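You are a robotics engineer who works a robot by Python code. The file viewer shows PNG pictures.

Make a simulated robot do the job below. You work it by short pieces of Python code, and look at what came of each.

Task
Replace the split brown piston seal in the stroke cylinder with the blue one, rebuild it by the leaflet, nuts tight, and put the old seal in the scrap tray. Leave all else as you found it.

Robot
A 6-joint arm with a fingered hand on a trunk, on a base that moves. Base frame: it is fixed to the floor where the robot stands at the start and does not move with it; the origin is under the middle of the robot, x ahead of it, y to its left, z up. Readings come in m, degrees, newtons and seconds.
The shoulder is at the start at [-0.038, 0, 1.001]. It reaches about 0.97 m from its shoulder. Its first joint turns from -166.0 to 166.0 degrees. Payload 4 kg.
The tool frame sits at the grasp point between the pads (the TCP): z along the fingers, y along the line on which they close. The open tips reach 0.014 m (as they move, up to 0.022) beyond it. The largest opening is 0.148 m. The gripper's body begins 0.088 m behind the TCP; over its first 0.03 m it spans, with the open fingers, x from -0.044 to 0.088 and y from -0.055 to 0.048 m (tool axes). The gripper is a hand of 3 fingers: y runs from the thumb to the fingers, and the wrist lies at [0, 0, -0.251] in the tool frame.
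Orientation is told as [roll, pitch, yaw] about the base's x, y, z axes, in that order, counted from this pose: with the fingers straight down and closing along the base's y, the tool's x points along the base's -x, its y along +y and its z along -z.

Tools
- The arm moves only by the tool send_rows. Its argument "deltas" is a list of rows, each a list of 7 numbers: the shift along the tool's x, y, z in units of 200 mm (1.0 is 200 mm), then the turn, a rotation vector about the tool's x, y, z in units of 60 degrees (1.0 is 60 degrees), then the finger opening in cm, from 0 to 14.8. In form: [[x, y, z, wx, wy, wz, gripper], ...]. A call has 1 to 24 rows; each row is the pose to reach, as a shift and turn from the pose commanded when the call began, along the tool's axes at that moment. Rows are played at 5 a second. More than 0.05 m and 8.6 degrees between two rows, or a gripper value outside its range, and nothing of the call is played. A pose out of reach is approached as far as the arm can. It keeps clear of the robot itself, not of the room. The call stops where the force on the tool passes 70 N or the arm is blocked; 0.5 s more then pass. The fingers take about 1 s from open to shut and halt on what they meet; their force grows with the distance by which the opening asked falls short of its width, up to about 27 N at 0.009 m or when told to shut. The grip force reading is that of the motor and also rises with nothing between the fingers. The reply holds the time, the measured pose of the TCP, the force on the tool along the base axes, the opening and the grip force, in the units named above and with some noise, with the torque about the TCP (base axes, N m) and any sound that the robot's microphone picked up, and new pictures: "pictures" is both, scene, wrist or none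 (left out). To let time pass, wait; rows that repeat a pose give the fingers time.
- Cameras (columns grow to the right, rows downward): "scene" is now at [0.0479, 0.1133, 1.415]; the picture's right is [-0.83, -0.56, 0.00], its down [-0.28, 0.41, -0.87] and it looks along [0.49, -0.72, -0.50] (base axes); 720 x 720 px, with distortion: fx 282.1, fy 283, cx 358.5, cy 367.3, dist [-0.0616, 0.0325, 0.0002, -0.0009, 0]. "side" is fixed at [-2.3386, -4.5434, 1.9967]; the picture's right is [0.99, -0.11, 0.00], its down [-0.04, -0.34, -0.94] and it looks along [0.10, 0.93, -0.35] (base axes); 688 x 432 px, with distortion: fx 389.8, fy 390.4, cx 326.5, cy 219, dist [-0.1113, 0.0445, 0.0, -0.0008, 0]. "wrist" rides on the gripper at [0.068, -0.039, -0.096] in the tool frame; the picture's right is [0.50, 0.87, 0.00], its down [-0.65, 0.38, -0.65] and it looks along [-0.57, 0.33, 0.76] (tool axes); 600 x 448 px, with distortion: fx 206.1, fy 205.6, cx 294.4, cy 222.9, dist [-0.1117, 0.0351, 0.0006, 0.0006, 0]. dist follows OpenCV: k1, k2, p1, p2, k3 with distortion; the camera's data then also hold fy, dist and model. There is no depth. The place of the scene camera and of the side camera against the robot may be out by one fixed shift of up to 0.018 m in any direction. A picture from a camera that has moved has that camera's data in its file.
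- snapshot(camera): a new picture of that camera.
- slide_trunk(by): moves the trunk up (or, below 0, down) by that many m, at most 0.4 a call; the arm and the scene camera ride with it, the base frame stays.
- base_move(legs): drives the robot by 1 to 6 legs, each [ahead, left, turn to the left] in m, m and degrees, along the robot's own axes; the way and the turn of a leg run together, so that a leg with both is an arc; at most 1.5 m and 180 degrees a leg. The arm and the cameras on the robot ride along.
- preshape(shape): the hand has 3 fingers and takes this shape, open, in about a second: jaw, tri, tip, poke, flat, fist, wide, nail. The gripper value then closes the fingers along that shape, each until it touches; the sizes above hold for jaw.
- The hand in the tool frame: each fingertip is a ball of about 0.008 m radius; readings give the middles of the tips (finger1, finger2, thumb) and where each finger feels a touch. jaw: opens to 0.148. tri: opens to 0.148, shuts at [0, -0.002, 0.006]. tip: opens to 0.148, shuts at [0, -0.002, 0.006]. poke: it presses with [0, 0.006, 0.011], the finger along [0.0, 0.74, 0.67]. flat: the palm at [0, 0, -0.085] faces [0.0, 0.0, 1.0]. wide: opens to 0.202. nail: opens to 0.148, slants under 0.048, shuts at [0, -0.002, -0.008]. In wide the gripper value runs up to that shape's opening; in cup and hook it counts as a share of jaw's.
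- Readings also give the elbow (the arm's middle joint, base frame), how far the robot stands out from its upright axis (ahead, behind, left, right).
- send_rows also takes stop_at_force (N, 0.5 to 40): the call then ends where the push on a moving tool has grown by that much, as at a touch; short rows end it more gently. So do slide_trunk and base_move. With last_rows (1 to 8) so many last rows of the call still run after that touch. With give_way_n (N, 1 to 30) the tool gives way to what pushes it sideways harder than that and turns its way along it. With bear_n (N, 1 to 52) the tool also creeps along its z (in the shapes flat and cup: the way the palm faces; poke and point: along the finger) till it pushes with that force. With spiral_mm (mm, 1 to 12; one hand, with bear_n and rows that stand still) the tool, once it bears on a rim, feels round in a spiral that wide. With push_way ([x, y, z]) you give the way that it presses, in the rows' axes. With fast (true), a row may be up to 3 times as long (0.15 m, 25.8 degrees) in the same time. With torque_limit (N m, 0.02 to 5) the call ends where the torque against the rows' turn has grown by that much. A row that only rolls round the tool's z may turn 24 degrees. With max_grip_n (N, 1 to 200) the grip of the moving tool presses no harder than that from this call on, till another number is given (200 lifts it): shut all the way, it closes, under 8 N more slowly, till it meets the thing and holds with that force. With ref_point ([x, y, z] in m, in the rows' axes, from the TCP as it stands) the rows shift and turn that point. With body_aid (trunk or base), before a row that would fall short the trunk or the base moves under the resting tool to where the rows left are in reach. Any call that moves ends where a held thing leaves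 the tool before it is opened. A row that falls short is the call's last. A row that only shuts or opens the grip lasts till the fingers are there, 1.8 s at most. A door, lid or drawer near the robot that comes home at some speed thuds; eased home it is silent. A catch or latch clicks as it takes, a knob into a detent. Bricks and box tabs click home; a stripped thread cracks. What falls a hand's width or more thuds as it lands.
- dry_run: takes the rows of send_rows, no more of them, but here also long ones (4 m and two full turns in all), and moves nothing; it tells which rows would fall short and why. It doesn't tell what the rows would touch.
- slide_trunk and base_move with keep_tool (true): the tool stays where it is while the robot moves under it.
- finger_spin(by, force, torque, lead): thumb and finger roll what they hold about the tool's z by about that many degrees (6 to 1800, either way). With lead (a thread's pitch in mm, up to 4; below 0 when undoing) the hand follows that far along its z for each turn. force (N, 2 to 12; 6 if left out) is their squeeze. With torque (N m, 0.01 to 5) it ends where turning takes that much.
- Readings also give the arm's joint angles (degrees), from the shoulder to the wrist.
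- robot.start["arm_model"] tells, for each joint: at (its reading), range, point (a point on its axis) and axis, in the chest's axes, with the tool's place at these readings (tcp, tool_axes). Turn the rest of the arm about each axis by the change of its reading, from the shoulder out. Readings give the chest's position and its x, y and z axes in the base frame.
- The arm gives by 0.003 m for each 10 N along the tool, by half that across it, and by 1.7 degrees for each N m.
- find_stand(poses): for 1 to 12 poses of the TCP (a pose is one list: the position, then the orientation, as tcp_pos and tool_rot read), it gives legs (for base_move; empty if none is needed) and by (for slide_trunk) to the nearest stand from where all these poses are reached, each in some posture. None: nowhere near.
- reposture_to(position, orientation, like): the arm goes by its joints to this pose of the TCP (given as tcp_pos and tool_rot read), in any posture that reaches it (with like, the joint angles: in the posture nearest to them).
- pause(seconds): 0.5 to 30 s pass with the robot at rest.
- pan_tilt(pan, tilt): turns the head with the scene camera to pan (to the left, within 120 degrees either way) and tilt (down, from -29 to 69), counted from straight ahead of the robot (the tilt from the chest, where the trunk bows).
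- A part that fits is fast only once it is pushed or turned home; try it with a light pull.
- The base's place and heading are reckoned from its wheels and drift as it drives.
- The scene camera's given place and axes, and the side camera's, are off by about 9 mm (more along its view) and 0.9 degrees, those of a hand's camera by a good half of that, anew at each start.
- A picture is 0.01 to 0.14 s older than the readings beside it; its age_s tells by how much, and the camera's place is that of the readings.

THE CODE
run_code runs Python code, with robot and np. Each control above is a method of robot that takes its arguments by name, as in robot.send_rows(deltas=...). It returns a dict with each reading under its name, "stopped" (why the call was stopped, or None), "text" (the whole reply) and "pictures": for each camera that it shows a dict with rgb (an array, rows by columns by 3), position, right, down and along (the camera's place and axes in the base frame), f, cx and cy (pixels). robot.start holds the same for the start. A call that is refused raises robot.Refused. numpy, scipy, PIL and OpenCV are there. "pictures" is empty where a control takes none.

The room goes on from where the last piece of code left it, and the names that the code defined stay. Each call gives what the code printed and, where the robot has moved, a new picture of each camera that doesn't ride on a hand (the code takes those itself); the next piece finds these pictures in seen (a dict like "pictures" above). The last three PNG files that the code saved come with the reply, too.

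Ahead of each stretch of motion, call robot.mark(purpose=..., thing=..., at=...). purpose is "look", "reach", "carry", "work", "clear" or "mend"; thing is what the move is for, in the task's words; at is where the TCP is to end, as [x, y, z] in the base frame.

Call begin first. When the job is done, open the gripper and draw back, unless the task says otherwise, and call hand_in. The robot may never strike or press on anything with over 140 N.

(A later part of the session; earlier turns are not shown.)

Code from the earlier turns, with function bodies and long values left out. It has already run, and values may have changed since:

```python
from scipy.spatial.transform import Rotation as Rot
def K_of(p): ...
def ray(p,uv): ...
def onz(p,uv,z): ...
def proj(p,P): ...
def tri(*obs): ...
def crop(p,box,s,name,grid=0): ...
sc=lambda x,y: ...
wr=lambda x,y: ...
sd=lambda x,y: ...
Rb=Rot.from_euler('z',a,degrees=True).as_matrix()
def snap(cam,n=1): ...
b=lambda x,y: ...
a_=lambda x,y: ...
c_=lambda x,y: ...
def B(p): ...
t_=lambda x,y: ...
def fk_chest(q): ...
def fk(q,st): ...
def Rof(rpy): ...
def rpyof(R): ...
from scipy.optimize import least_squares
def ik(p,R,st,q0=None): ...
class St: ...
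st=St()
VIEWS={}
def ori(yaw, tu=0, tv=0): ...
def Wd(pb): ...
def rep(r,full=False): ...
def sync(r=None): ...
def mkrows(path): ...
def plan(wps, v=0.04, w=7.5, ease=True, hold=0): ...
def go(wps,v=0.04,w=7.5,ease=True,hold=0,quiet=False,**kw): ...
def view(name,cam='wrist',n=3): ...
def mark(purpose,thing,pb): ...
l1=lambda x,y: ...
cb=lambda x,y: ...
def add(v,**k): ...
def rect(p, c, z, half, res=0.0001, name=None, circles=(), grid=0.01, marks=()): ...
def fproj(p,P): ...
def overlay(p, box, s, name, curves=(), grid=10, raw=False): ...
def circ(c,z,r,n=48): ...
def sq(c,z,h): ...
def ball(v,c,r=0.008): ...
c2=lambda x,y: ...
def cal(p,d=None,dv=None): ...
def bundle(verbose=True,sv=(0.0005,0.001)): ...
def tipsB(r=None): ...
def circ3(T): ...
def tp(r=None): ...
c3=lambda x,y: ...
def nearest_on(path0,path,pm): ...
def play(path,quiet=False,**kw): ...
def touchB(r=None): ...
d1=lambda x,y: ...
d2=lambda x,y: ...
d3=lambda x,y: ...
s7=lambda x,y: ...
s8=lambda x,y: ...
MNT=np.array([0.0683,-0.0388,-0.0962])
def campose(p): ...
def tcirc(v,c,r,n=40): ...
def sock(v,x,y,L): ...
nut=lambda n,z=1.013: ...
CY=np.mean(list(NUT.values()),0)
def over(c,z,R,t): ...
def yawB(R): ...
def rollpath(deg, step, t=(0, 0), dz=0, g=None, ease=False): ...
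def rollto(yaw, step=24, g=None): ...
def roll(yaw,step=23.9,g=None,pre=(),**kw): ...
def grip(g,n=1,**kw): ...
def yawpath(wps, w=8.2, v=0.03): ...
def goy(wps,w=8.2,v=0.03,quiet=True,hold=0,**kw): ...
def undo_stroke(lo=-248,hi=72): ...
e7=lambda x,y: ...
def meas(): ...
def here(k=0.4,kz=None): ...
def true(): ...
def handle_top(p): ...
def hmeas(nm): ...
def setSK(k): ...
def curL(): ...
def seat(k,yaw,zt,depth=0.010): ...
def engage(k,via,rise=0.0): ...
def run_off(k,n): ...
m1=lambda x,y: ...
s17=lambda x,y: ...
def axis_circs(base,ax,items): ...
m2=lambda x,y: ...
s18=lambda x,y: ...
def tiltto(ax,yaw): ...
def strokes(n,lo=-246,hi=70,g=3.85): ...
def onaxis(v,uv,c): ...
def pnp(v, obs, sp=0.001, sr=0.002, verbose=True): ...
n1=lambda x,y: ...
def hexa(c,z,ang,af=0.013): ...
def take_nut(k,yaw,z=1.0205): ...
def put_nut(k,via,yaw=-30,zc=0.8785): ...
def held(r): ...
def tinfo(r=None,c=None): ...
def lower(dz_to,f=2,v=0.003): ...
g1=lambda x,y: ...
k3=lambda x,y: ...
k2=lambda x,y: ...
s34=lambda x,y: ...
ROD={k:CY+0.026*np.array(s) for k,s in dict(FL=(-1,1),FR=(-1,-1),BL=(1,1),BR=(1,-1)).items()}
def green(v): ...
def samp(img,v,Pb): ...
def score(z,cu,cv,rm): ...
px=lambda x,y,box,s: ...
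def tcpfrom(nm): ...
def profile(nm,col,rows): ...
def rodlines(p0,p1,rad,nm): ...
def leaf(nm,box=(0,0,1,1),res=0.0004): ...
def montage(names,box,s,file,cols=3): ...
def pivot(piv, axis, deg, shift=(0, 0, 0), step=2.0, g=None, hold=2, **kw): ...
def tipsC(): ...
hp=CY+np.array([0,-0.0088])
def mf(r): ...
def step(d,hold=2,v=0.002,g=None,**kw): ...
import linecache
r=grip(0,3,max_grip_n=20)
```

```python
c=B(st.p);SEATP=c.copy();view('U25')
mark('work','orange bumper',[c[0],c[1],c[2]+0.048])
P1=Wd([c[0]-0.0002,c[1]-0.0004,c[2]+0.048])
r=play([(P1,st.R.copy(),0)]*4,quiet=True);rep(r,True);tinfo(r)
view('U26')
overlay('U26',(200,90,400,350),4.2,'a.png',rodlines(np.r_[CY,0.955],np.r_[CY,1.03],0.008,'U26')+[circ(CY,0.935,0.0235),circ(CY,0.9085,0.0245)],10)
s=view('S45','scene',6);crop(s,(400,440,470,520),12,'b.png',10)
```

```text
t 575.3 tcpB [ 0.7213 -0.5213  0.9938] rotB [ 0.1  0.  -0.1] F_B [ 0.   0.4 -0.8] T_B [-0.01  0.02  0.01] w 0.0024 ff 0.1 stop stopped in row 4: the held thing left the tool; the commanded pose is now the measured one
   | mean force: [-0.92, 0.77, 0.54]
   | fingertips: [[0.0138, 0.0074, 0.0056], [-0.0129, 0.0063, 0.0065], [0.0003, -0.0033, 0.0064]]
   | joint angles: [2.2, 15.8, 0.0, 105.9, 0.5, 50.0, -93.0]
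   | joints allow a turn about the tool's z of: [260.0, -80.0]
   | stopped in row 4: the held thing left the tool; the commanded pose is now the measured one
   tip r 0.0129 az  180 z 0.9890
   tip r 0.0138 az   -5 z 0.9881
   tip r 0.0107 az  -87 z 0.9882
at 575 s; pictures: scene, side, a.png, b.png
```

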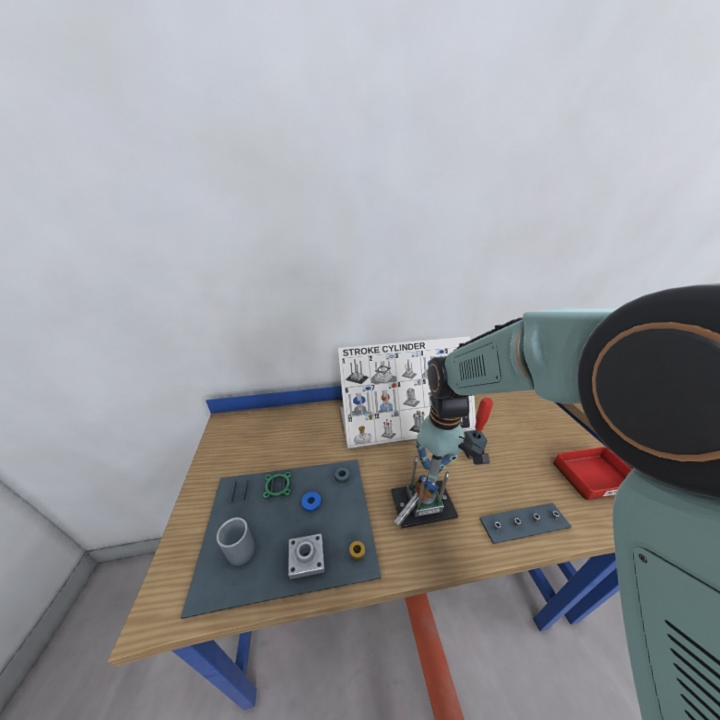

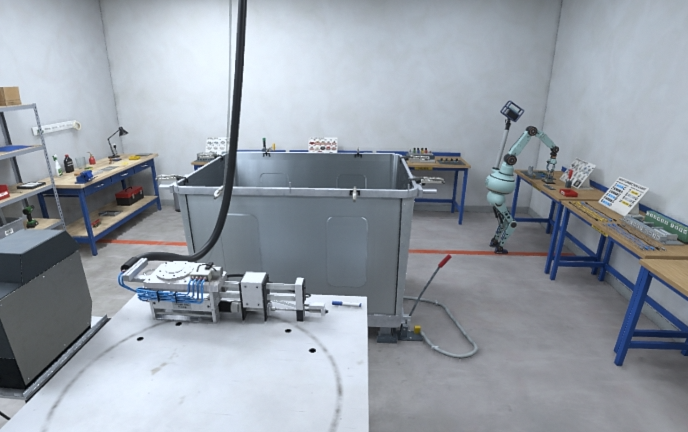

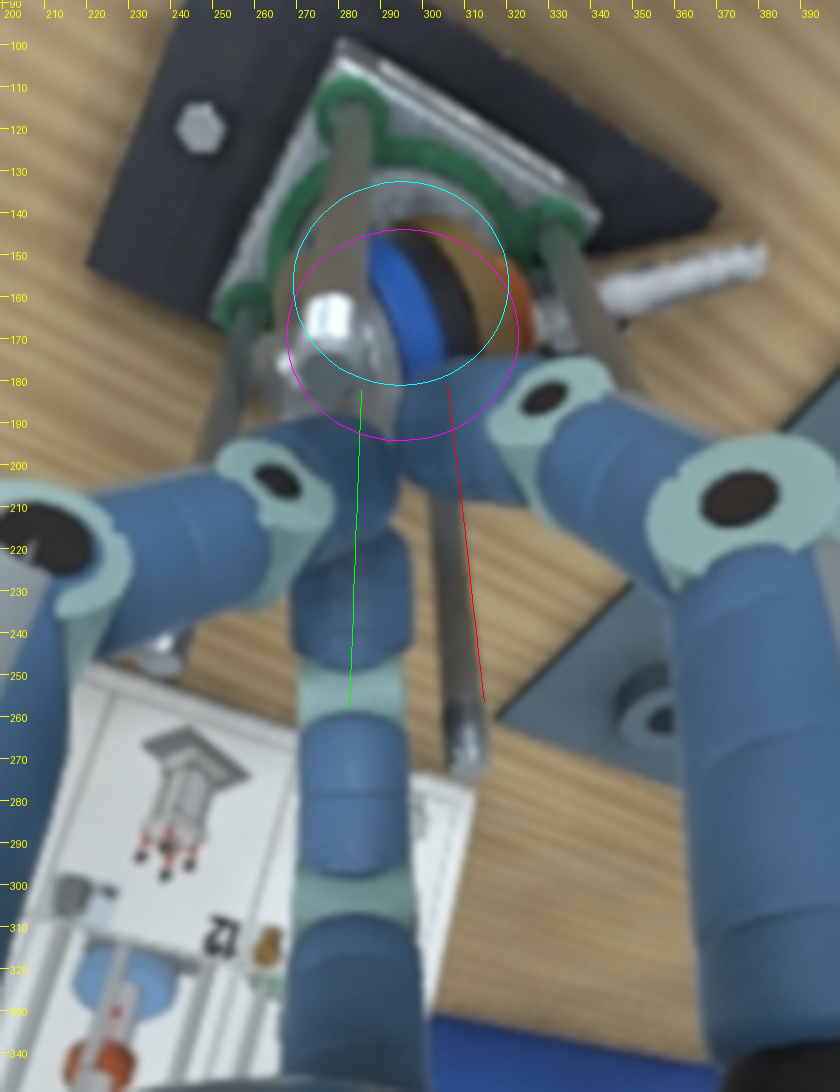

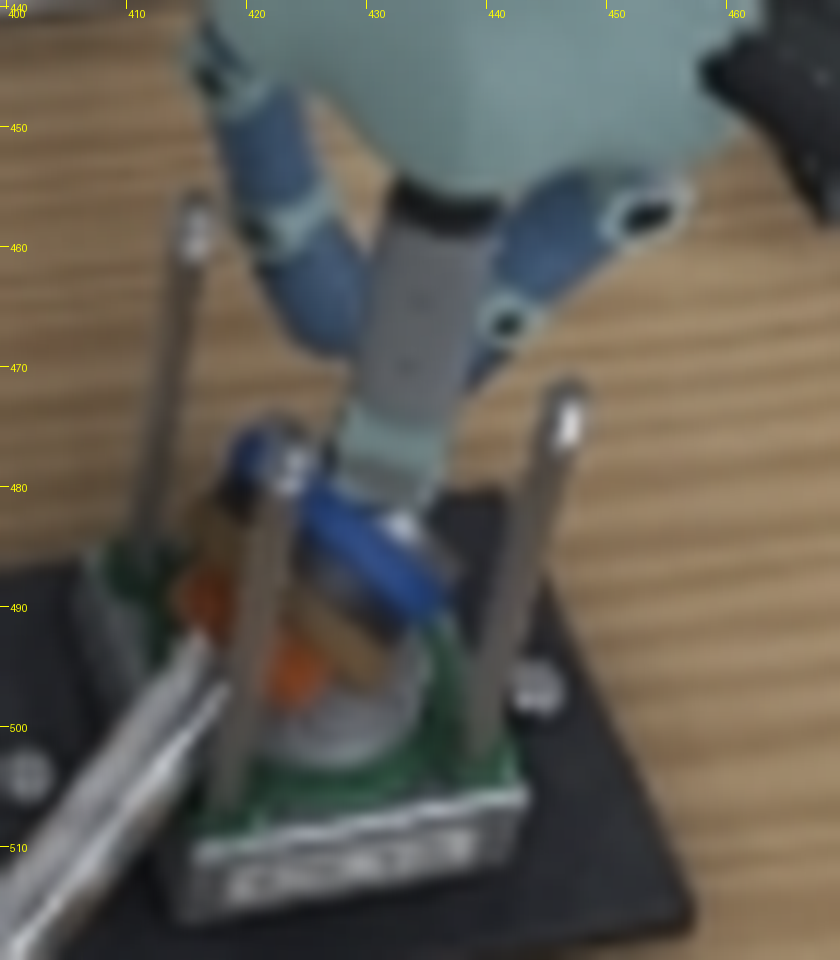

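```python
r=robot.pause(seconds=1.0);st.r=r;rep(r)
p=view('X1',n=5);crop(p,(200,70,420,260),5,'a.png',10)
s=view('S46','scene',8);crop(s,(380,450,465,540),12,'b.png',10)
```

```text
t 576.3 tcpB [ 0.7212 -0.5214  0.9938] rotB [ 0.1  0.  -0.1] F_B [-0.3  0.3  0.7] T_B [-0.03 -0.03  0.  ] w 0.0 ff 20.7 stop None
   | mean force: [0.21, -0.02, 0.07]
at 576 s; pictures: scene, side, a.png, b.png
```

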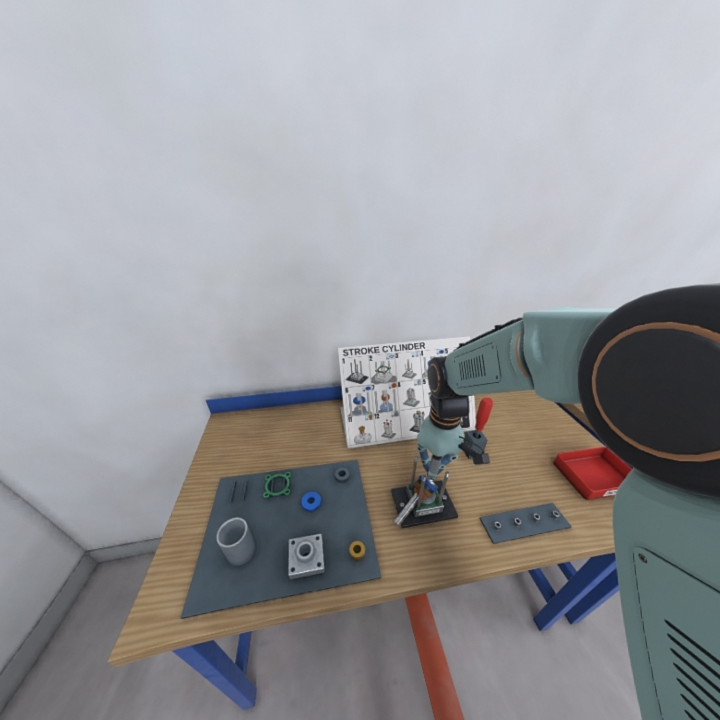

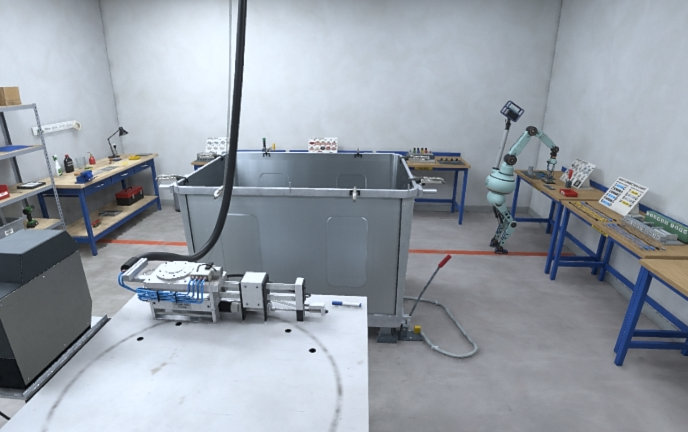

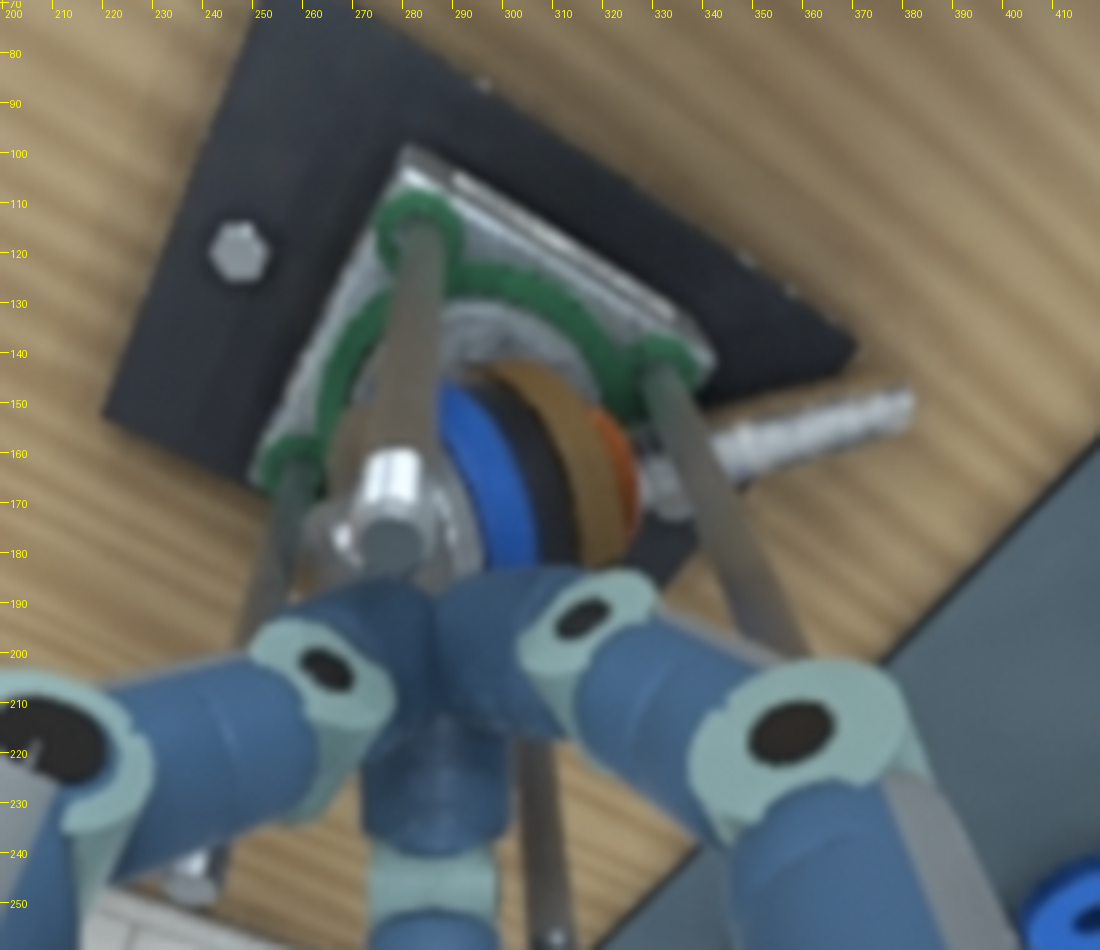

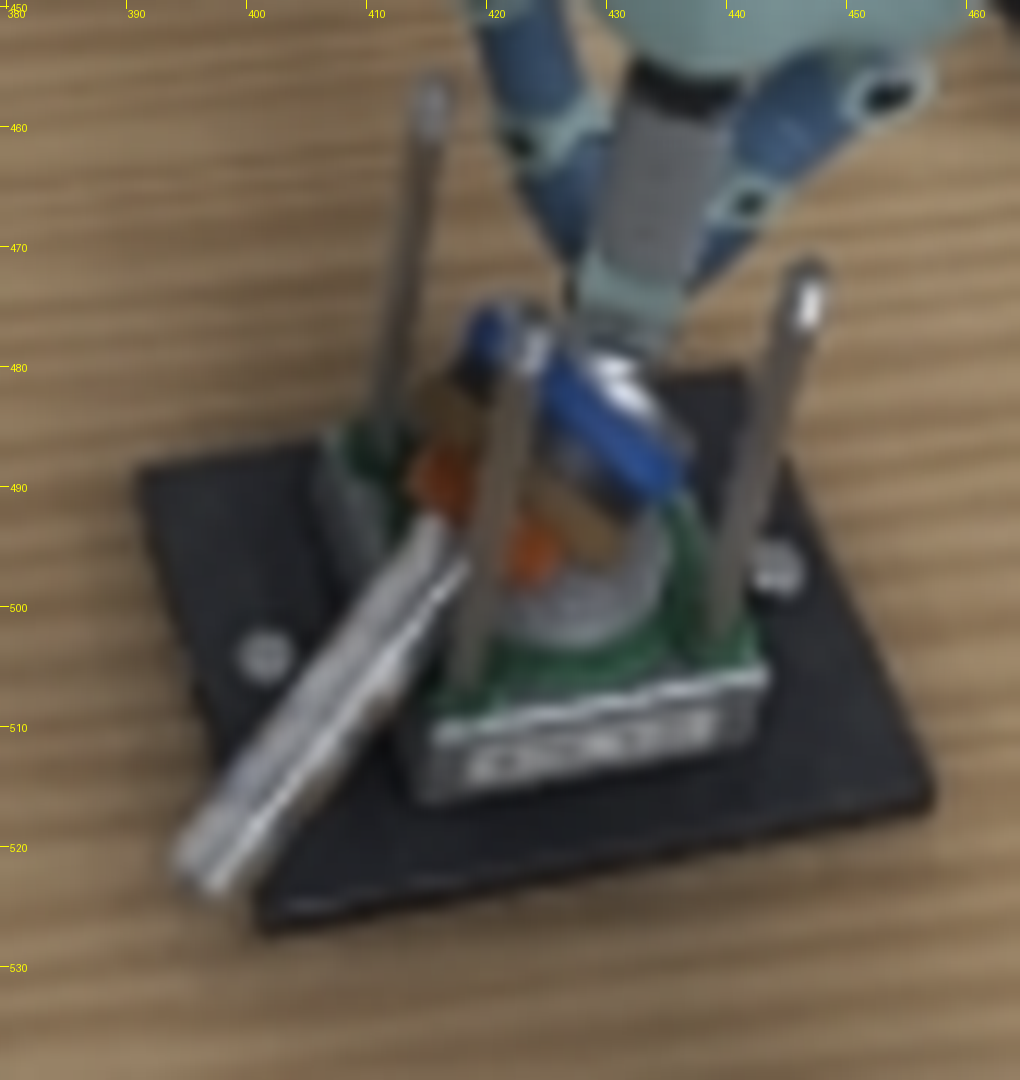

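```python
bx=(200,70)
pnp('X1',[('boltR',px(240,252,bx,5)),('plFL',px(860,345,bx,5)),('plBR',px(100,414,bx,5))],sp=0.001,sr=0.002)
bx=(380,450)
pnp('S46',[('boltL',px(266,656,bx,12)),('boltR',px(777,567,bx,12)),('plFL',px(262,932,bx,12)),('plFR',px(938,806,bx,12)),('plBL',px(133,470,bx,12))])
def ring3(c,ax,r,n=48):
    e=np.cross(ax,[0,0,1.]);e=e/np.linalg.norm(e) if np.linalg.norm(e)>1e-6 else np.array([1.,0,0]);g=np.cross(ax,e);t=np.linspace(0,2*np.pi,n)
    return c+r*(np.outer(np.cos(t),e)+np.outer(np.sin(t),g))
def pistoncurves(tip,ax,nm):
    # ax: unit vector from foot to tip
    at=lambda z:tip-ax*(1.031-z)
    return rodlines(at(0.948),at(1.031),0.008,nm)+[ring3(at(1.031),ax,0.007),ring3(at(0.944),ax,0.016),ring3(at(0.935),ax,0.0245),ring3(at(0.925),ax,0.0245),ring3(at(0.919),ax,0.0245),ring3(at(0.9085),ax,0.0245),ring3(at(0.901),ax,0.021),ring3(at(0.891),ax,0.007)]
```

```text
X1 dv [-0.  -0.7  0.5] [ 0.03  0.02 -0.04] res [[-0.1, 0.5], [-0.1, -0.3], [0.1, -0.2]]
S46 dv [ 0.2 -0.1  0.3] [ 0.02  0.   -0.05] res [[0.1, 0.3], [-0.4, 0.2], [0.2, -0.5], [0.1, -0.6], [-0.0, 0.3]]
at 576 s; pictures: none, as the robot has not moved
```

```python
Xt,e1=tri((cal('X1'),(381.9,150.5)),(cal('S46'),(396.3,522.2)));Xb,e2=tri((cal('X1'),(326.5,166.5)),(cal('S46'),(417.4,493.4)))
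Xt,Xb=B(Xt),B(Xb);print(Xt,e1,Xb,e2,np.linalg.norm(Xt-Xb))
ax=(Xt-Xb)/np.linalg.norm(Xt-Xb);print(ax,np.degrees(np.arctan2(ax[1],ax[0])),np.degrees(np.arcsin(ax[2])))
overlay('X1',(240,100,400,220),7,'a.png',pistoncurves(Xt,ax,'X1'),10)
overlay('S46',(385,465,450,530),15,'b.png',pistoncurves(Xt,ax,'S46'),10)
```

```text
[ 0.6753 -0.4324  0.8831] [0.001, 0.001] [ 0.7086 -0.4901  0.927 ] [0.002, 0.002] 0.07978339426221474
[-0.4174  0.7232 -0.5502] 119.99023502506026 -33.38346674974344
at 576 s; pictures: a.png, b.png
```

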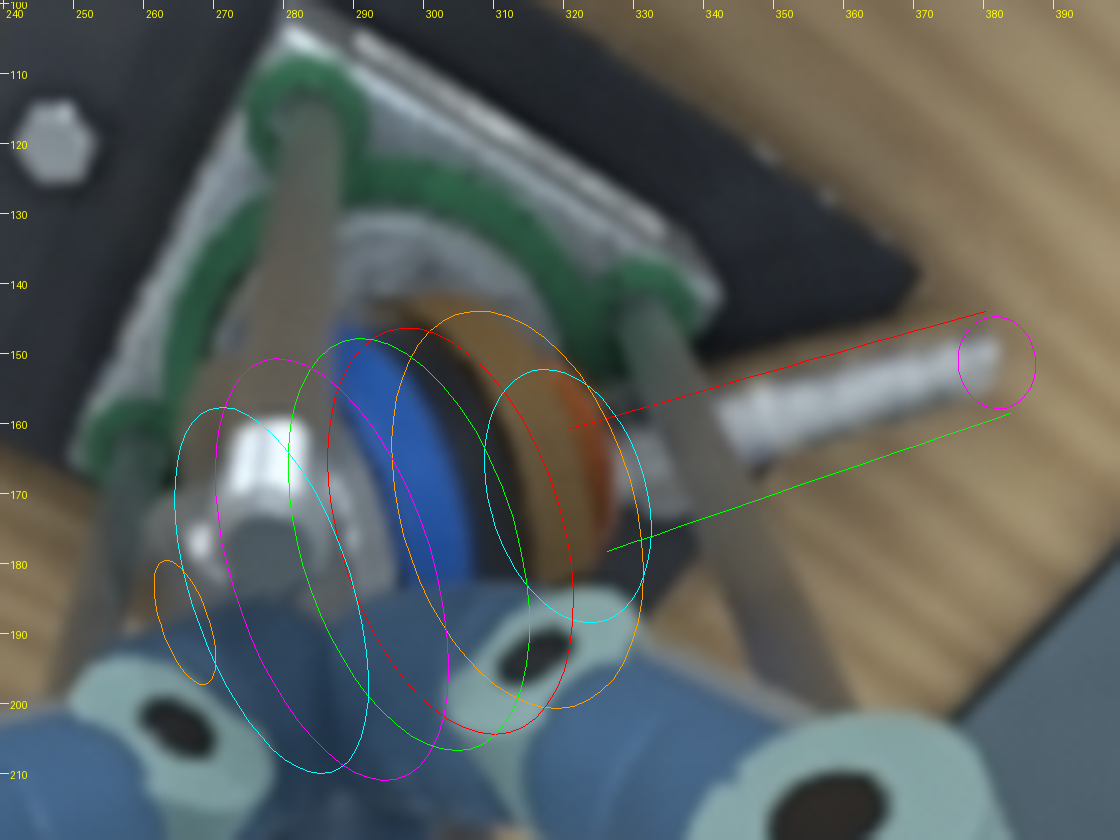

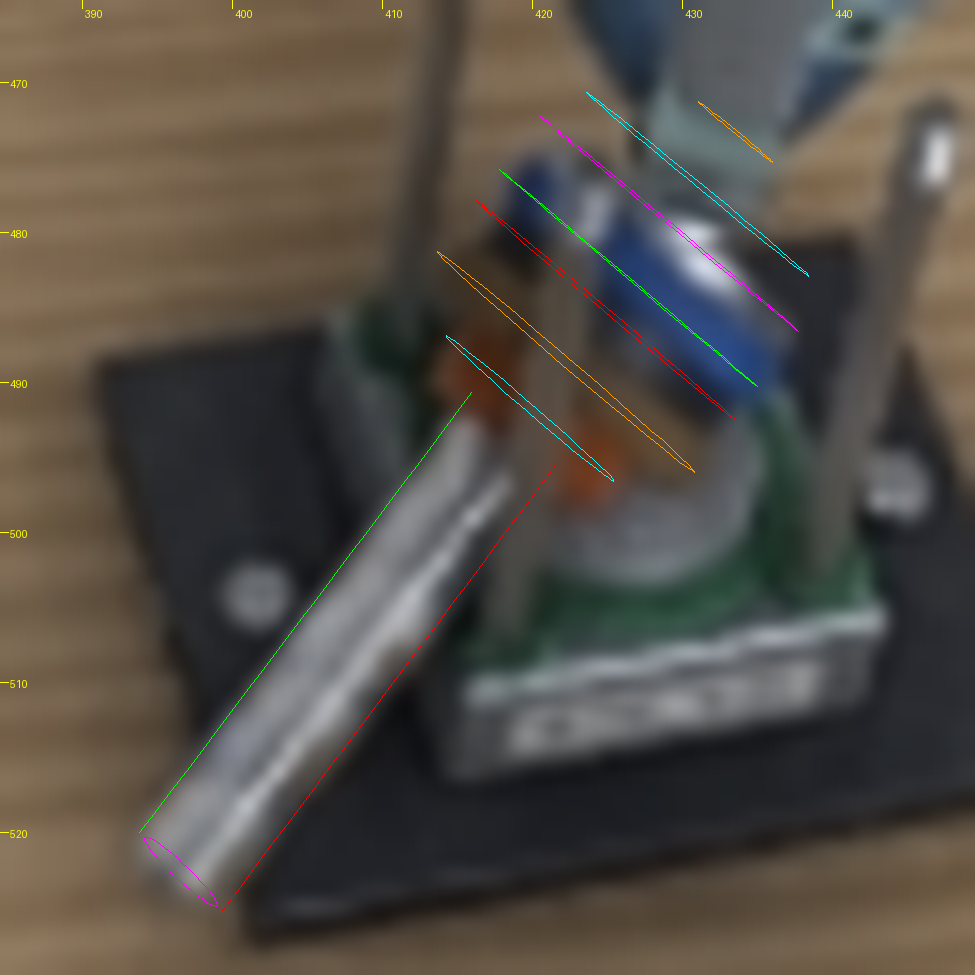

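```python
def axof(az,el): return np.array([np.cos(np.radians(el))*np.cos(np.radians(az)),np.cos(np.radians(el))*np.sin(np.radians(az)),np.sin(np.radians(el))])
def cdist(nm,curve,pts):
    uv=fproj(cal(nm),curve@Rb.T);a,b=uv[:-1],uv[1:];out=[]
    for q in pts:
        t=np.clip(((q-a)*(b-a)).sum(1)/((b-a)**2).sum(1).clip(1e-9),0,1);out.append(np.linalg.norm(a+t[:,None]*(b-a)-q,axis=1).min())
    return np.array(out)
W=lambda L:np.array([px(x,y,(240,100),7) for x,y in L]);S_=lambda L:np.array([px(x,y,(385,465),15) for x,y in L])
edges=[('X1',0.9345,0.0243,W([(440,295),(500,318),(545,365),(575,430),(590,500),(588,565)])),
('X1',0.9255,0.0243,W([(400,305),(450,335),(490,385),(520,460),(533,540)])),
('X1',0.9175,0.0243,W([(350,325),(400,365),(440,430),(465,510),(472,570)])),
('X1',0.9085,0.0243,W([(335,385),(370,450),(393,520),(400,590)])),
('X1',0.944,0.016,W([(565,375),(600,420),(613,480),(605,545)])),
('S46',0.935,0.0243,S_([(450,305),(600,440),(665,495)])),('S46',0.9175,0.0243,S_([(510,205),(620,300),(745,405)])),('S46',0.9085,0.0243,S_([(545,160),(650,250),(780,365)])),('S46',1.031,0.006,S_([(160,868),(200,897)]))]
def res(x):
    tip=x[:3];ax=axof(*x[3:5]);at=lambda z:tip-ax*(1.031-z);o=[]
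    for nm,z,rr,pts in edges: o+=list(cdist(nm,ring3(at(z+x[5]),ax,rr,90) if z<1 else ring3(at(z),ax,rr,90),pts))
    L=rodlines(at(0.94),at(1.04),0.008,'S46');o+=list(np.minimum(*[cdist('S46',l,S_([(140,840),(300,628),(440,440),(238,893),(365,715)])) for l in L]))
    L=rodlines(at(0.94),at(1.04),0.008,'X1');o+=list(np.minimum(*[cdist('X1',l,W([(720,370),(850,340),(960,312),(625,520)])) for l in L])*0.5)
    return np.r_[o,x[5]/0.002]
sol=least_squares(res,[0.672,-0.432,0.872,120,-33,0],x_scale=[.001,.001,.001,1,1,.001],loss='soft_l1');print(sol.x,np.abs(sol.fun).mean())
Xt=sol.x[:3];ax=axof(*sol.x[3:5])
overlay('X1',(240,100,400,220),7,'a.png',pistoncurves(Xt,ax,'X1'),10)
overlay('S46',(385,465,450,530),15,'b.png',pistoncurves(Xt,ax,'S46'),10)
for z in (0.944,0.93,0.9085,0.891): print(z,Xt-ax*(1.031-z))
```

```text
[  0.6781  -0.4316   0.8748 119.6237 -30.4916   0.0013] 0.28939068750433833
0.944 [ 0.7152 -0.4968  0.919 ]
0.93 [ 0.7212 -0.5073  0.9261]
0.9085 [ 0.7303 -0.5234  0.937 ]
0.891 [ 0.7378 -0.5365  0.9459]
at 576 s; pictures: a.png, b.png
```

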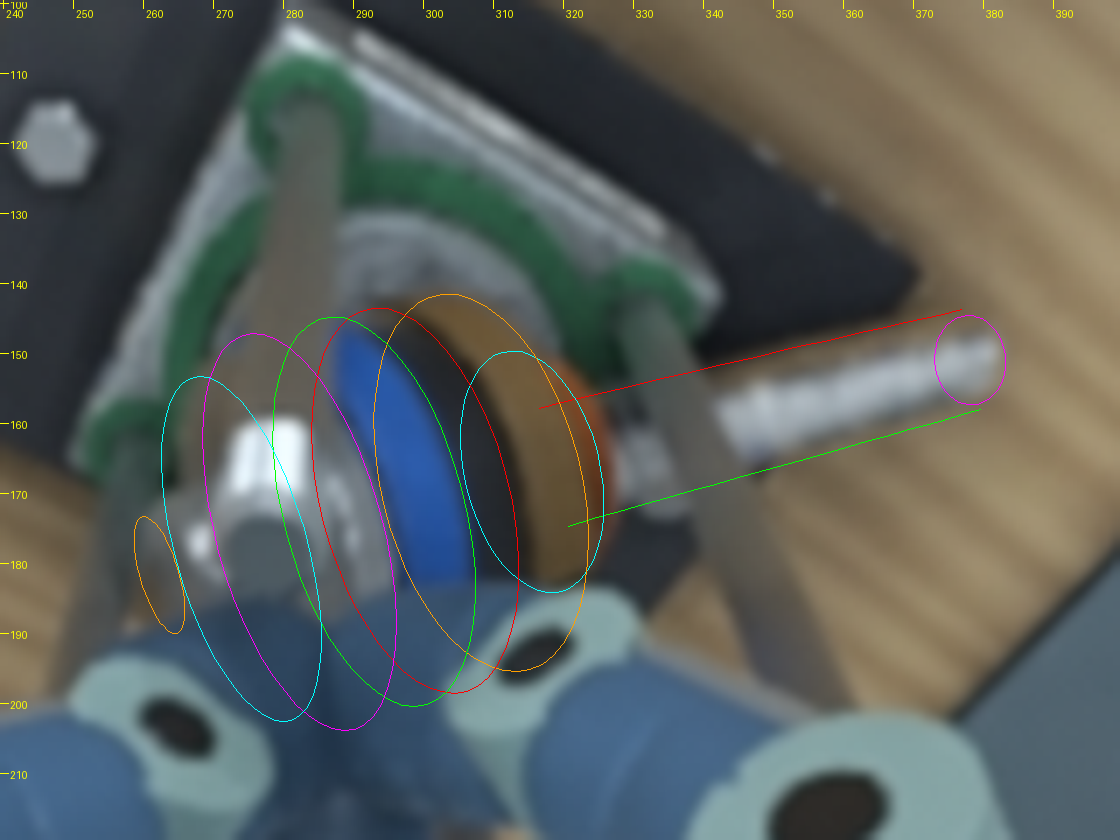

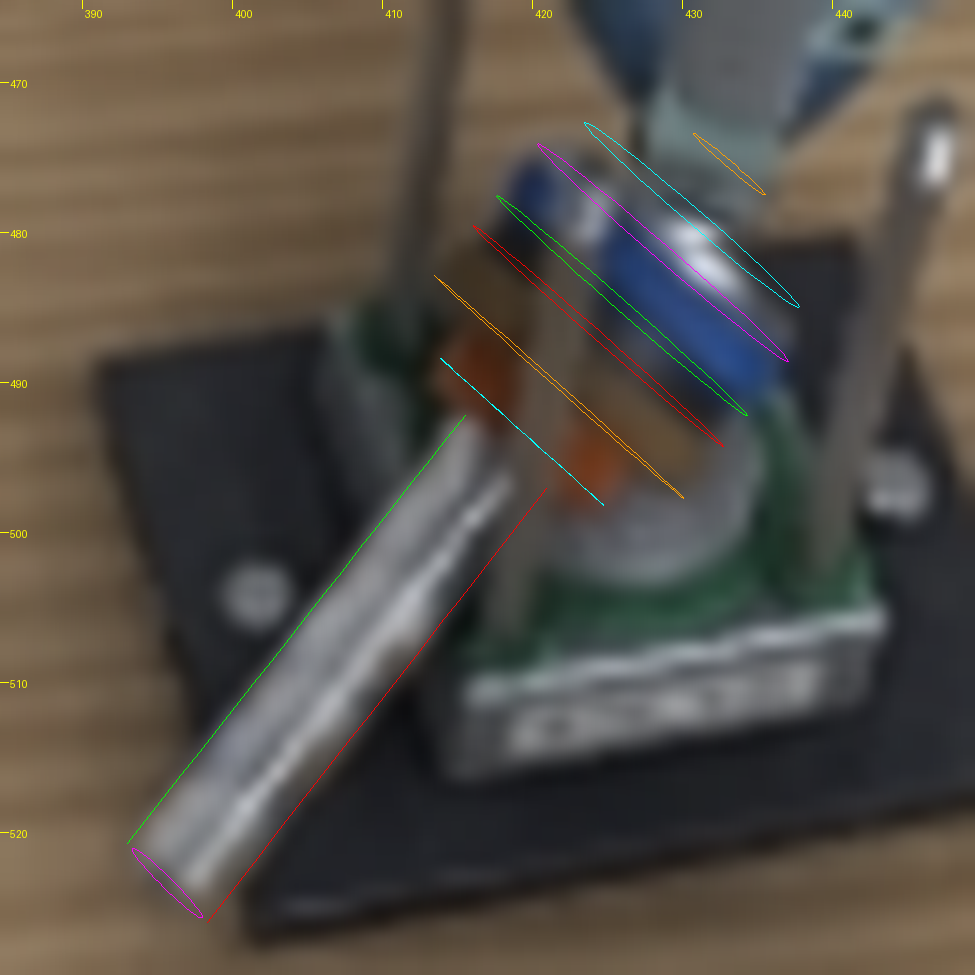

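```python
def toolray(nm,uv):
    o,d=ray(cal(VIEWS[nm]),uv);P,R=campose(nm);return R.T@(o-P),R.T@d
FD={'f1':np.array([0.866,0.5,0]),'f2':np.array([-0.866,0.5,0]),'th':np.array([0,-1.,0])}
def onfinger(nm,uv,f,off=0.009):
    o,d=toolray(nm,uv);e=FD[f];n=np.cross([0,0,1],e);n*=np.sign(n@o);X=o+d*(off-n@o)/(n@d);return np.round([X@e,X[2]],4)
for nm,f,pts in [('U13','th',[(233.3,191.3)]),('U13','f1',[(342.4,178.6),(389.9,204.6)]),('G2','th',[(193,176),(122,202)]),('G2','f1',[(386,165),(433,200)]),('G6','th',[(197,177.5),(127,202)]),('G6','f1',[(379.5,164.5),(426,200)]),('U26','th',[(265.7,204),(210,218)]),('U26','f1',[(329,184),(375.5,208.5)])]:
    t=VIEWS[nm]['state']['fingertips'][{'f1':0,'th':2}[f]];print(nm,f,'tip',round(np.hypot(*t[:2]),4),t[2],[onfinger(nm,q,f).tolist() for q in pts])
print('base',onfinger('G2',(135,347),'th',0.0),onfinger('G2',(412,345),'f1',0.0))
print(MNT)
```

```text
U13 th tip 0.0221 0.0049 [[0.0326, -0.015]]
U13 f1 tip 0.023 0.0067 [[0.0404, -0.0103], [0.053, -0.0413]]
G2 th tip 0.048 0.0058 [[0.0522, -0.0166], [0.0658, -0.0469]]
G2 f1 tip 0.0466 0.0054 [[0.0608, -0.0158], [0.0657, -0.0474]]
G6 th tip 0.0453 0.0055 [[0.0503, -0.0164], [0.0646, -0.0461]]
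G6 f1 tip 0.0439 0.0064 [[0.0587, -0.0131], [0.0639, -0.0462]]
U26 th tip 0.0033 0.0064 [[0.015, -0.0139], [0.0371, -0.0385]]
U26 f1 tip 0.0157 0.0056 [[0.0332, -0.0094], [0.0478, -0.0402]]
base [ 0.0417 -0.0848] [ 0.0417 -0.0847]
[ 0.0683 -0.0388 -0.0962]
at 576 s; pictures: none, as the robot has not moved
```

```python
def handcaps(P,R,ts):
    # P,R in bench frame; ts = tip radii (f1,f2,thumb); returns (a,b,r,name)
    C=[]
    for f,t in zip(('f1','f2','th'),ts):
        e=FD[f];z=np.array([0,0,1.]);J=[e*t+z*0.006,e*(t+0.011)-z*0.014,e*(0.037+0.62*t)-z*(0.038+0.19*t),e*0.036-z*0.088]
        for a,b,rr,n in zip(J[:-1],J[1:],(0.0085,0.0095,0.011),('dist','mid','prox')): C.append((P+R@a,P+R@b,rr,f+n))
    for a in np.radians(np.arange(0,360,30)):
        e=np.array([np.cos(a),np.sin(a),0])*0.036;C.append((P+R@(e+[0,0,-0.098]),P+R@(e+[0,0,-0.135]),0.0105,'palm'))
    for a in np.radians(np.arange(0,360,60)):
        e=np.array([np.cos(a),np.sin(a),0])*0.018;C.append((P+R@(e+[0,0,-0.098]),P+R@(e+[0,0,-0.135]),0.0105,'palm'))
    C.append((P+R@[0,0,-0.135],P+R@[0,0,-0.26],0.047,'wrist'));C.append((P+R@[0.073,-0.042,-0.105],P+R@[0.04,-0.023,-0.13],0.018,'cam'))
    return C
def segd(a,b,c,d):
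    t=np.linspace(0,1,25)[:,None];X=a+(b-a)*t;u=np.clip((X-c)@(d-c)/max((d-c)@(d-c),1e-12),0,1)[:,None];return np.linalg.norm(X-(c+u*(d-c)),axis=1).min()
def boxd(a,b,lo,hi):
    X=a+(b-a)*np.linspace(0,1,25)[:,None];return np.linalg.norm(np.maximum(np.maximum(lo-X,X-hi),0),axis=1).min()
OBC={k:(np.r_[ROD[k],0.895],np.r_[ROD[k],1.009],0.004) for k in ROD}
OBC.update({'barrel':(np.array([0.683,-0.084,0.87]),np.array([0.683,-0.084,0.93]),0.036),'bush':(np.array([0.6285,-0.331,0.87]),np.array([0.6285,-0.331,0.885]),0.018),'driver':(np.array([0.8486,-0.714,0.9]),np.array([0.8486,-0.714,1.05]),0.02)})
OBB={'bench':(np.array([0.53,-1.3,0.7]),np.array([1.3,0.1,0.863])),'mat':(np.array([0.585,-0.375,0.8]),np.array([0.88,0,0.866])),'plate':(np.array([0.671,-0.585,0.8]),np.array([0.772,-0.444,0.8677])),'block':(np.r_[CY-0.0345,0.8],np.r_[CY+0.0345,0.897]),'cap':(np.array([0.606,-0.262,0.8]),np.array([0.677,-0.19,0.91])),'leaflet':(np.array([0.925,-0.78,0.8]),np.array([1.1,-0.35,0.9]))}
def clear(P,R,ts,extra={},skip=(),n=3):
    o=[]
    for a,b,rr,nm in handcaps(np.array(P),Rb.T@R,ts):
        for k,(c,d,r2) in {**OBC,**extra}.items():
            if k not in skip: o.append((round(float(segd(a,b,c,d)-rr-r2),4),nm,k))
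        for k,(lo,hi) in OBB.items():
            if k not in skip: o.append((round(float(boxd(a,b,lo,hi)-rr),4),nm,k))
    o.sort();out=[];seen=set()
    for x in o:
        if (x[1][:2],x[2]) not in seen: out.append(x);seen.add((x[1][:2],x[2]))
    return out[:n]
def lean(az,tilt,yaw):
    # hand's top leans toward azimuth az
    k=np.array([-np.sin(np.radians(az)),np.cos(np.radians(az)),0]);return Rot.from_rotvec(Rb@k*np.radians(tilt)).as_matrix()@ori(yaw)
def tcpfor(G,R,t): return np.array(G)-Rb.T@R@np.array(t)
GT=[0,-0.006,0.006]
G0=Xt-ax*0.028;G0[2]-=0.001;print('G0',G0)
R_=lean(119.6,22,-60.4);print(clear(tcpfor(G0,R_,GT),R_,(0.029,)*3,n=5))
LG=1.003-0.922
UP=[(-15,114,25,(0.7235,-0.5125,0.928)),(0,108,30,(0.7225,-0.512,0.927)),(15,104,35,(0.722,-0.5115,0.929)),(30,100,38,(0.7215,-0.511,0.931)),(43,97,38,(0.7215,-0.511,0.934)),(55,95,35,(0.7215,-0.511,0.939)),(70,92,20,(0.7215,-0.512,0.950)),(90,90,0,(0.7215,-0.5144,0.956))]
for el,az,tl,C in UP:
    G=np.array(C)+LG*axof(az,el);R_=lean(az,tl,az-180);P=tcpfor(G,R_,GT);print(el,P,clear(P,R_,(0.012,0.012,0.02)))
```

```text
G0 [ 0.6901 -0.4526  0.888 ]
[(0.0071, 'f1dist', 'bench'), (0.0086, 'f2dist', 'block'), (0.0119, 'thdist', 'plate'), (0.0147, 'thdist', 'block'), (0.0159, 'f1dist', 'plate')]
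-15 [ 0.6961 -0.4363  0.9125] [(0.0271, 'thdist', 'block'), (0.0295, 'f2dist', 'block'), (0.0301, 'f1dist', 'plate')]
0 [ 0.7022 -0.4303  0.9322] [(0.0379, 'thdist', 'FL'), (0.0386, 'f2dist', 'FL'), (0.0411, 'f2prox', 'BL')]
15 [ 0.7081 -0.4308  0.9549] [(0.0372, 'thdist', 'FL'), (0.0395, 'f2dist', 'FL'), (0.042, 'f2prox', 'BL')]
30 [ 0.7146 -0.4372  0.9762] [(0.0315, 'thdist', 'FL'), (0.035, 'f2dist', 'BL'), (0.0362, 'f2dist', 'FL')]
43 [ 0.7198 -0.4478  0.994 ] [(0.0223, 'thdist', 'FL'), (0.0233, 'f2dist', 'BL'), (0.0308, 'f2dist', 'FL')]
55 [ 0.7231 -0.4608  1.0103] [(0.0113, 'thdist', 'FL'), (0.0114, 'f2dist', 'BL'), (0.0256, 'f1dist', 'BL')]
70 [ 0.7265 -0.4821  1.0318] [(0.0082, 'thdist', 'FL'), (0.0124, 'f1dist', 'BL'), (0.0134, 'f2dist', 'BL')]
90 [ 0.7275 -0.5144  1.043 ] [(0.0225, 'f1dist', 'BL'), (0.0225, 'f2dist', 'BR'), (0.0275, 'thdist', 'FR')]
at 576 s; pictures: none, as the robot has not moved
```

```python
Rg=lean(119.6,22,-60.4);Pg=tcpfor(G0,Rg,GT);zt=(Rb.T@Rg)[:,2]
mark('mend','piston rod',Pg)
here(0.6);c=B(st.p)
wps=[([c[0],c[1],1.04],ori(0),3),([0.705,-0.47,1.05],lean(119.6,8,-22),4.4),(Pg-zt*0.10,lean(119.6,20,-52),4.4),(Pg-zt*0.035,Rg,4.4)]
path=plan(wps,0.03,7.5,True,1);print(len(path),min(clear(B(p_),R_,(g/200+0.008,)*3)[0] for p_,R_,g in path[2:]))
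d=robot.dry_run(deltas=mkrows(path[:24]));print(d['text'][:300])
r=play(path,max_grip_n=20);st.yaw=-60.4;true();rep(r,True)
p=view('X2',n=4);overlay('X2',(170,90,430,330),4.2,'a.png',pistoncurves(Xt,ax,'X2'),10)
```

```text
14 (0.0193, 'f1dist', 'FL')
every row is in reach
fingertips at the last pose, as now bent (base frame): [[0.599, -0.551, 0.918], [0.601, -0.562, 0.922], [0.592, -0.559, 0.92]]
t 579.4 tcpB [ 0.6872 -0.4375  0.9249] rotB [  0.1 -22.2 -60.3] F_B [-0.5 -0.2 -0.2] T_B [-0.02  0.01 -0.02] w 0.045 ff 0.0 stop None
   | joints allow a turn about the tool's z of: [140.0, -200.0]
   meas [ 0.6884 -0.4375  0.9253] [  0.06 -22.11 -60.34] cmd [ 0.6877 -0.4363  0.926 ]
t 579.4 tcpB [ 0.6872 -0.4375  0.9249] rotB [  0.1 -22.2 -60.3] F_B [-0.5 -0.2 -0.2] T_B [-0.02  0.01 -0.02] w 0.045 ff 0.0 stop None
   | fingertips: [[0.0264, 0.0145, 0.0069], [-0.0261, 0.0148, 0.006], [0.0006, -0.0301, 0.0057]]
   | joint angles: [-21.3, 19.2, 0.0, 120.6, -43.9, 37.2, 27.5]
   | joints allow a turn about the tool's z of: [140.0, -200.0]
at 579 s; pictures: scene, side, a.png
```

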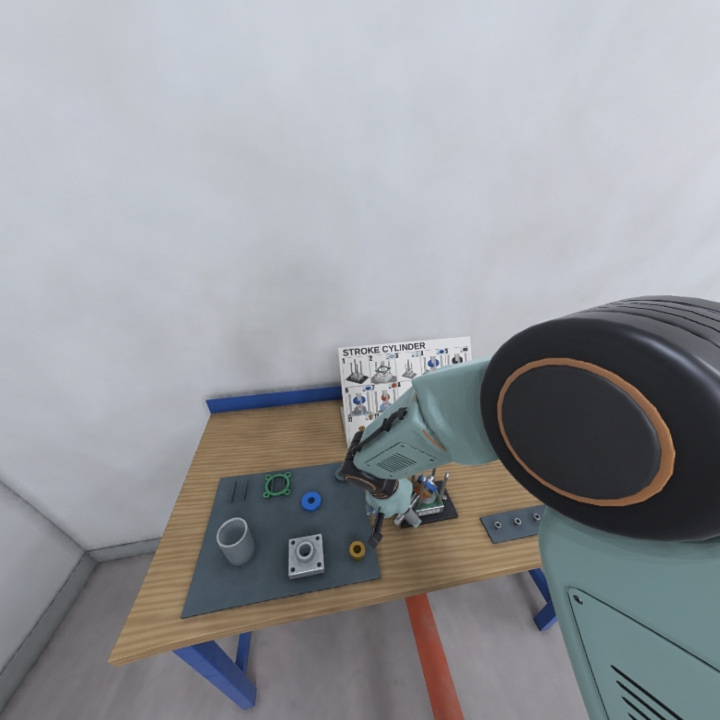

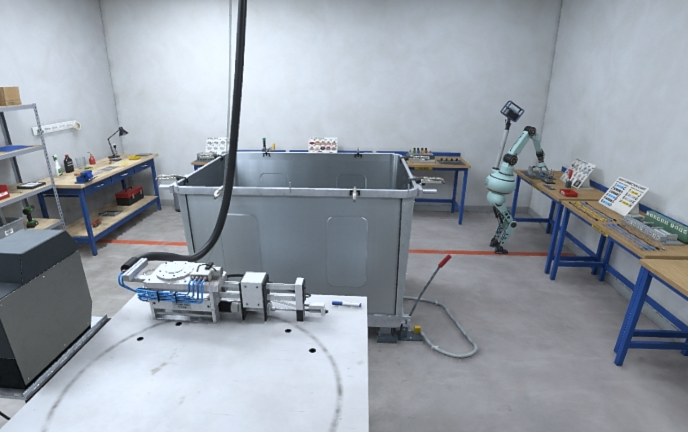

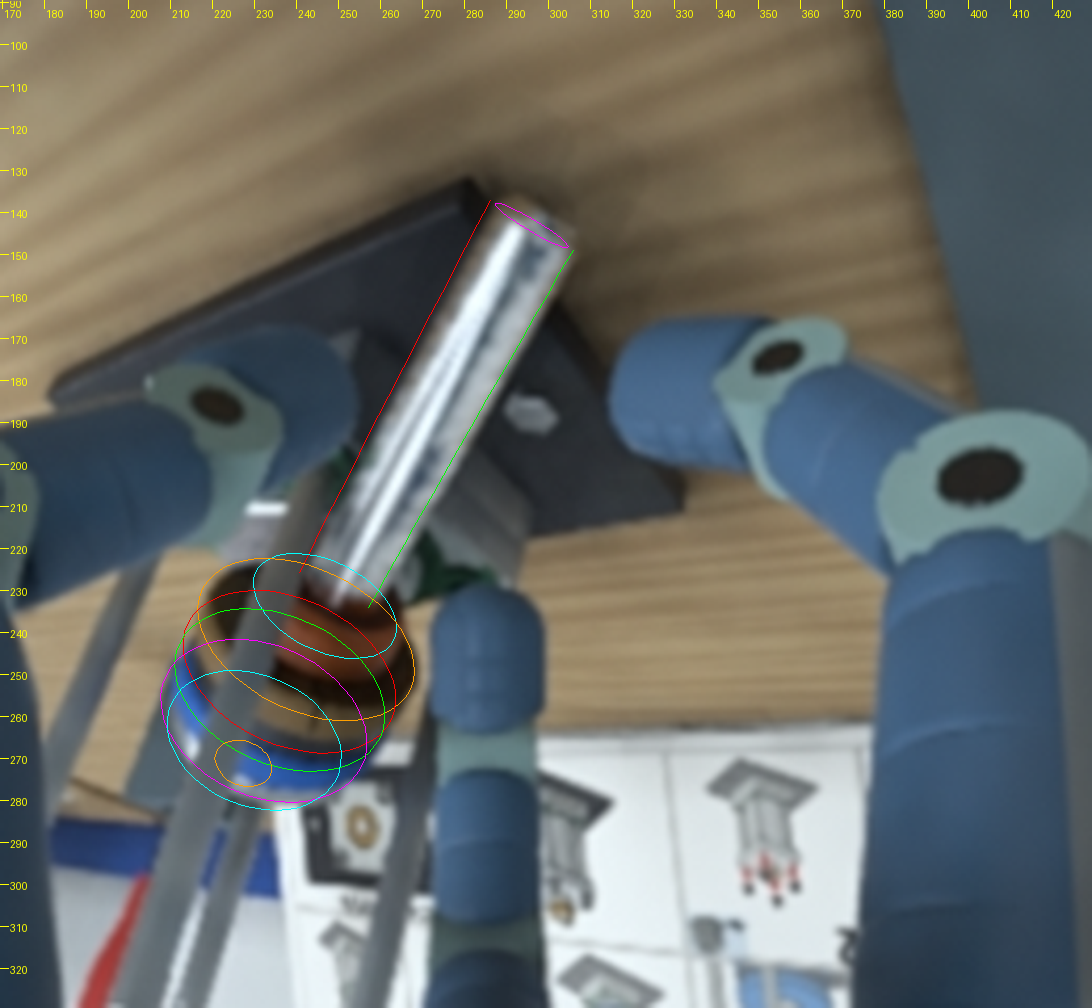

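```python
bx=(170,90)
pnp('X2',[('boltL',px(531,410,bx,4.2)),('plFL',px(463,200,bx,4.2)),('plBL',px(678,511,bx,4.2)),('plFR',px(45,402,bx,4.2))],sp=0.001,sr=0.002);print(tcpfrom('X2'))
X2=lambda L:np.array([px(x,y,bx,4.2) for x,y in L])
def res2(x):
    tip=x[:3];a_=axof(*x[3:5]);at=lambda z:tip-a_*(1.031-z)
    L=rodlines(at(0.94),at(1.04),0.008,'X2');o=list(np.minimum(*[cdist('X2',l,X2([(572,255),(520,350),(455,468),(420,532),(487,215),(400,385),(345,492)])) for l in L]))
    o+=list(cdist('X2',ring3(at(1.031),a_,0.006,60),X2([(520,198),(550,210),(570,228)])))
    return np.r_[res(x),o]
sol=least_squares(res2,sol.x,x_scale=[.001,.001,.001,1,1,.001],loss='soft_l1');print(sol.x,np.abs(sol.fun).mean())
Xt=sol.x[:3];ax=axof(*sol.x[3:5]);G0=Xt-ax*0.030;print(G0)
overlay('X2',(190,120,340,290),6,'a.png',pistoncurves(Xt,ax,'X2'),10)
```

```text
X2 dv [-0.5 -0.4  0. ] [0.06 0.03 0.02] res [[-0.1, 1.9], [-0.4, 0.1], [1.8, -0.4], [0.1, -1.6]]
(array([ 0.6881, -0.4374,  0.9245]), array([  0.017 , -21.9391, -60.3811]))
[  0.6774  -0.4299   0.8729 119.7777 -30.5365  -0.0007] 0.3270327081981196
[ 0.6902 -0.4524  0.8882]
at 579 s; pictures: a.png
```

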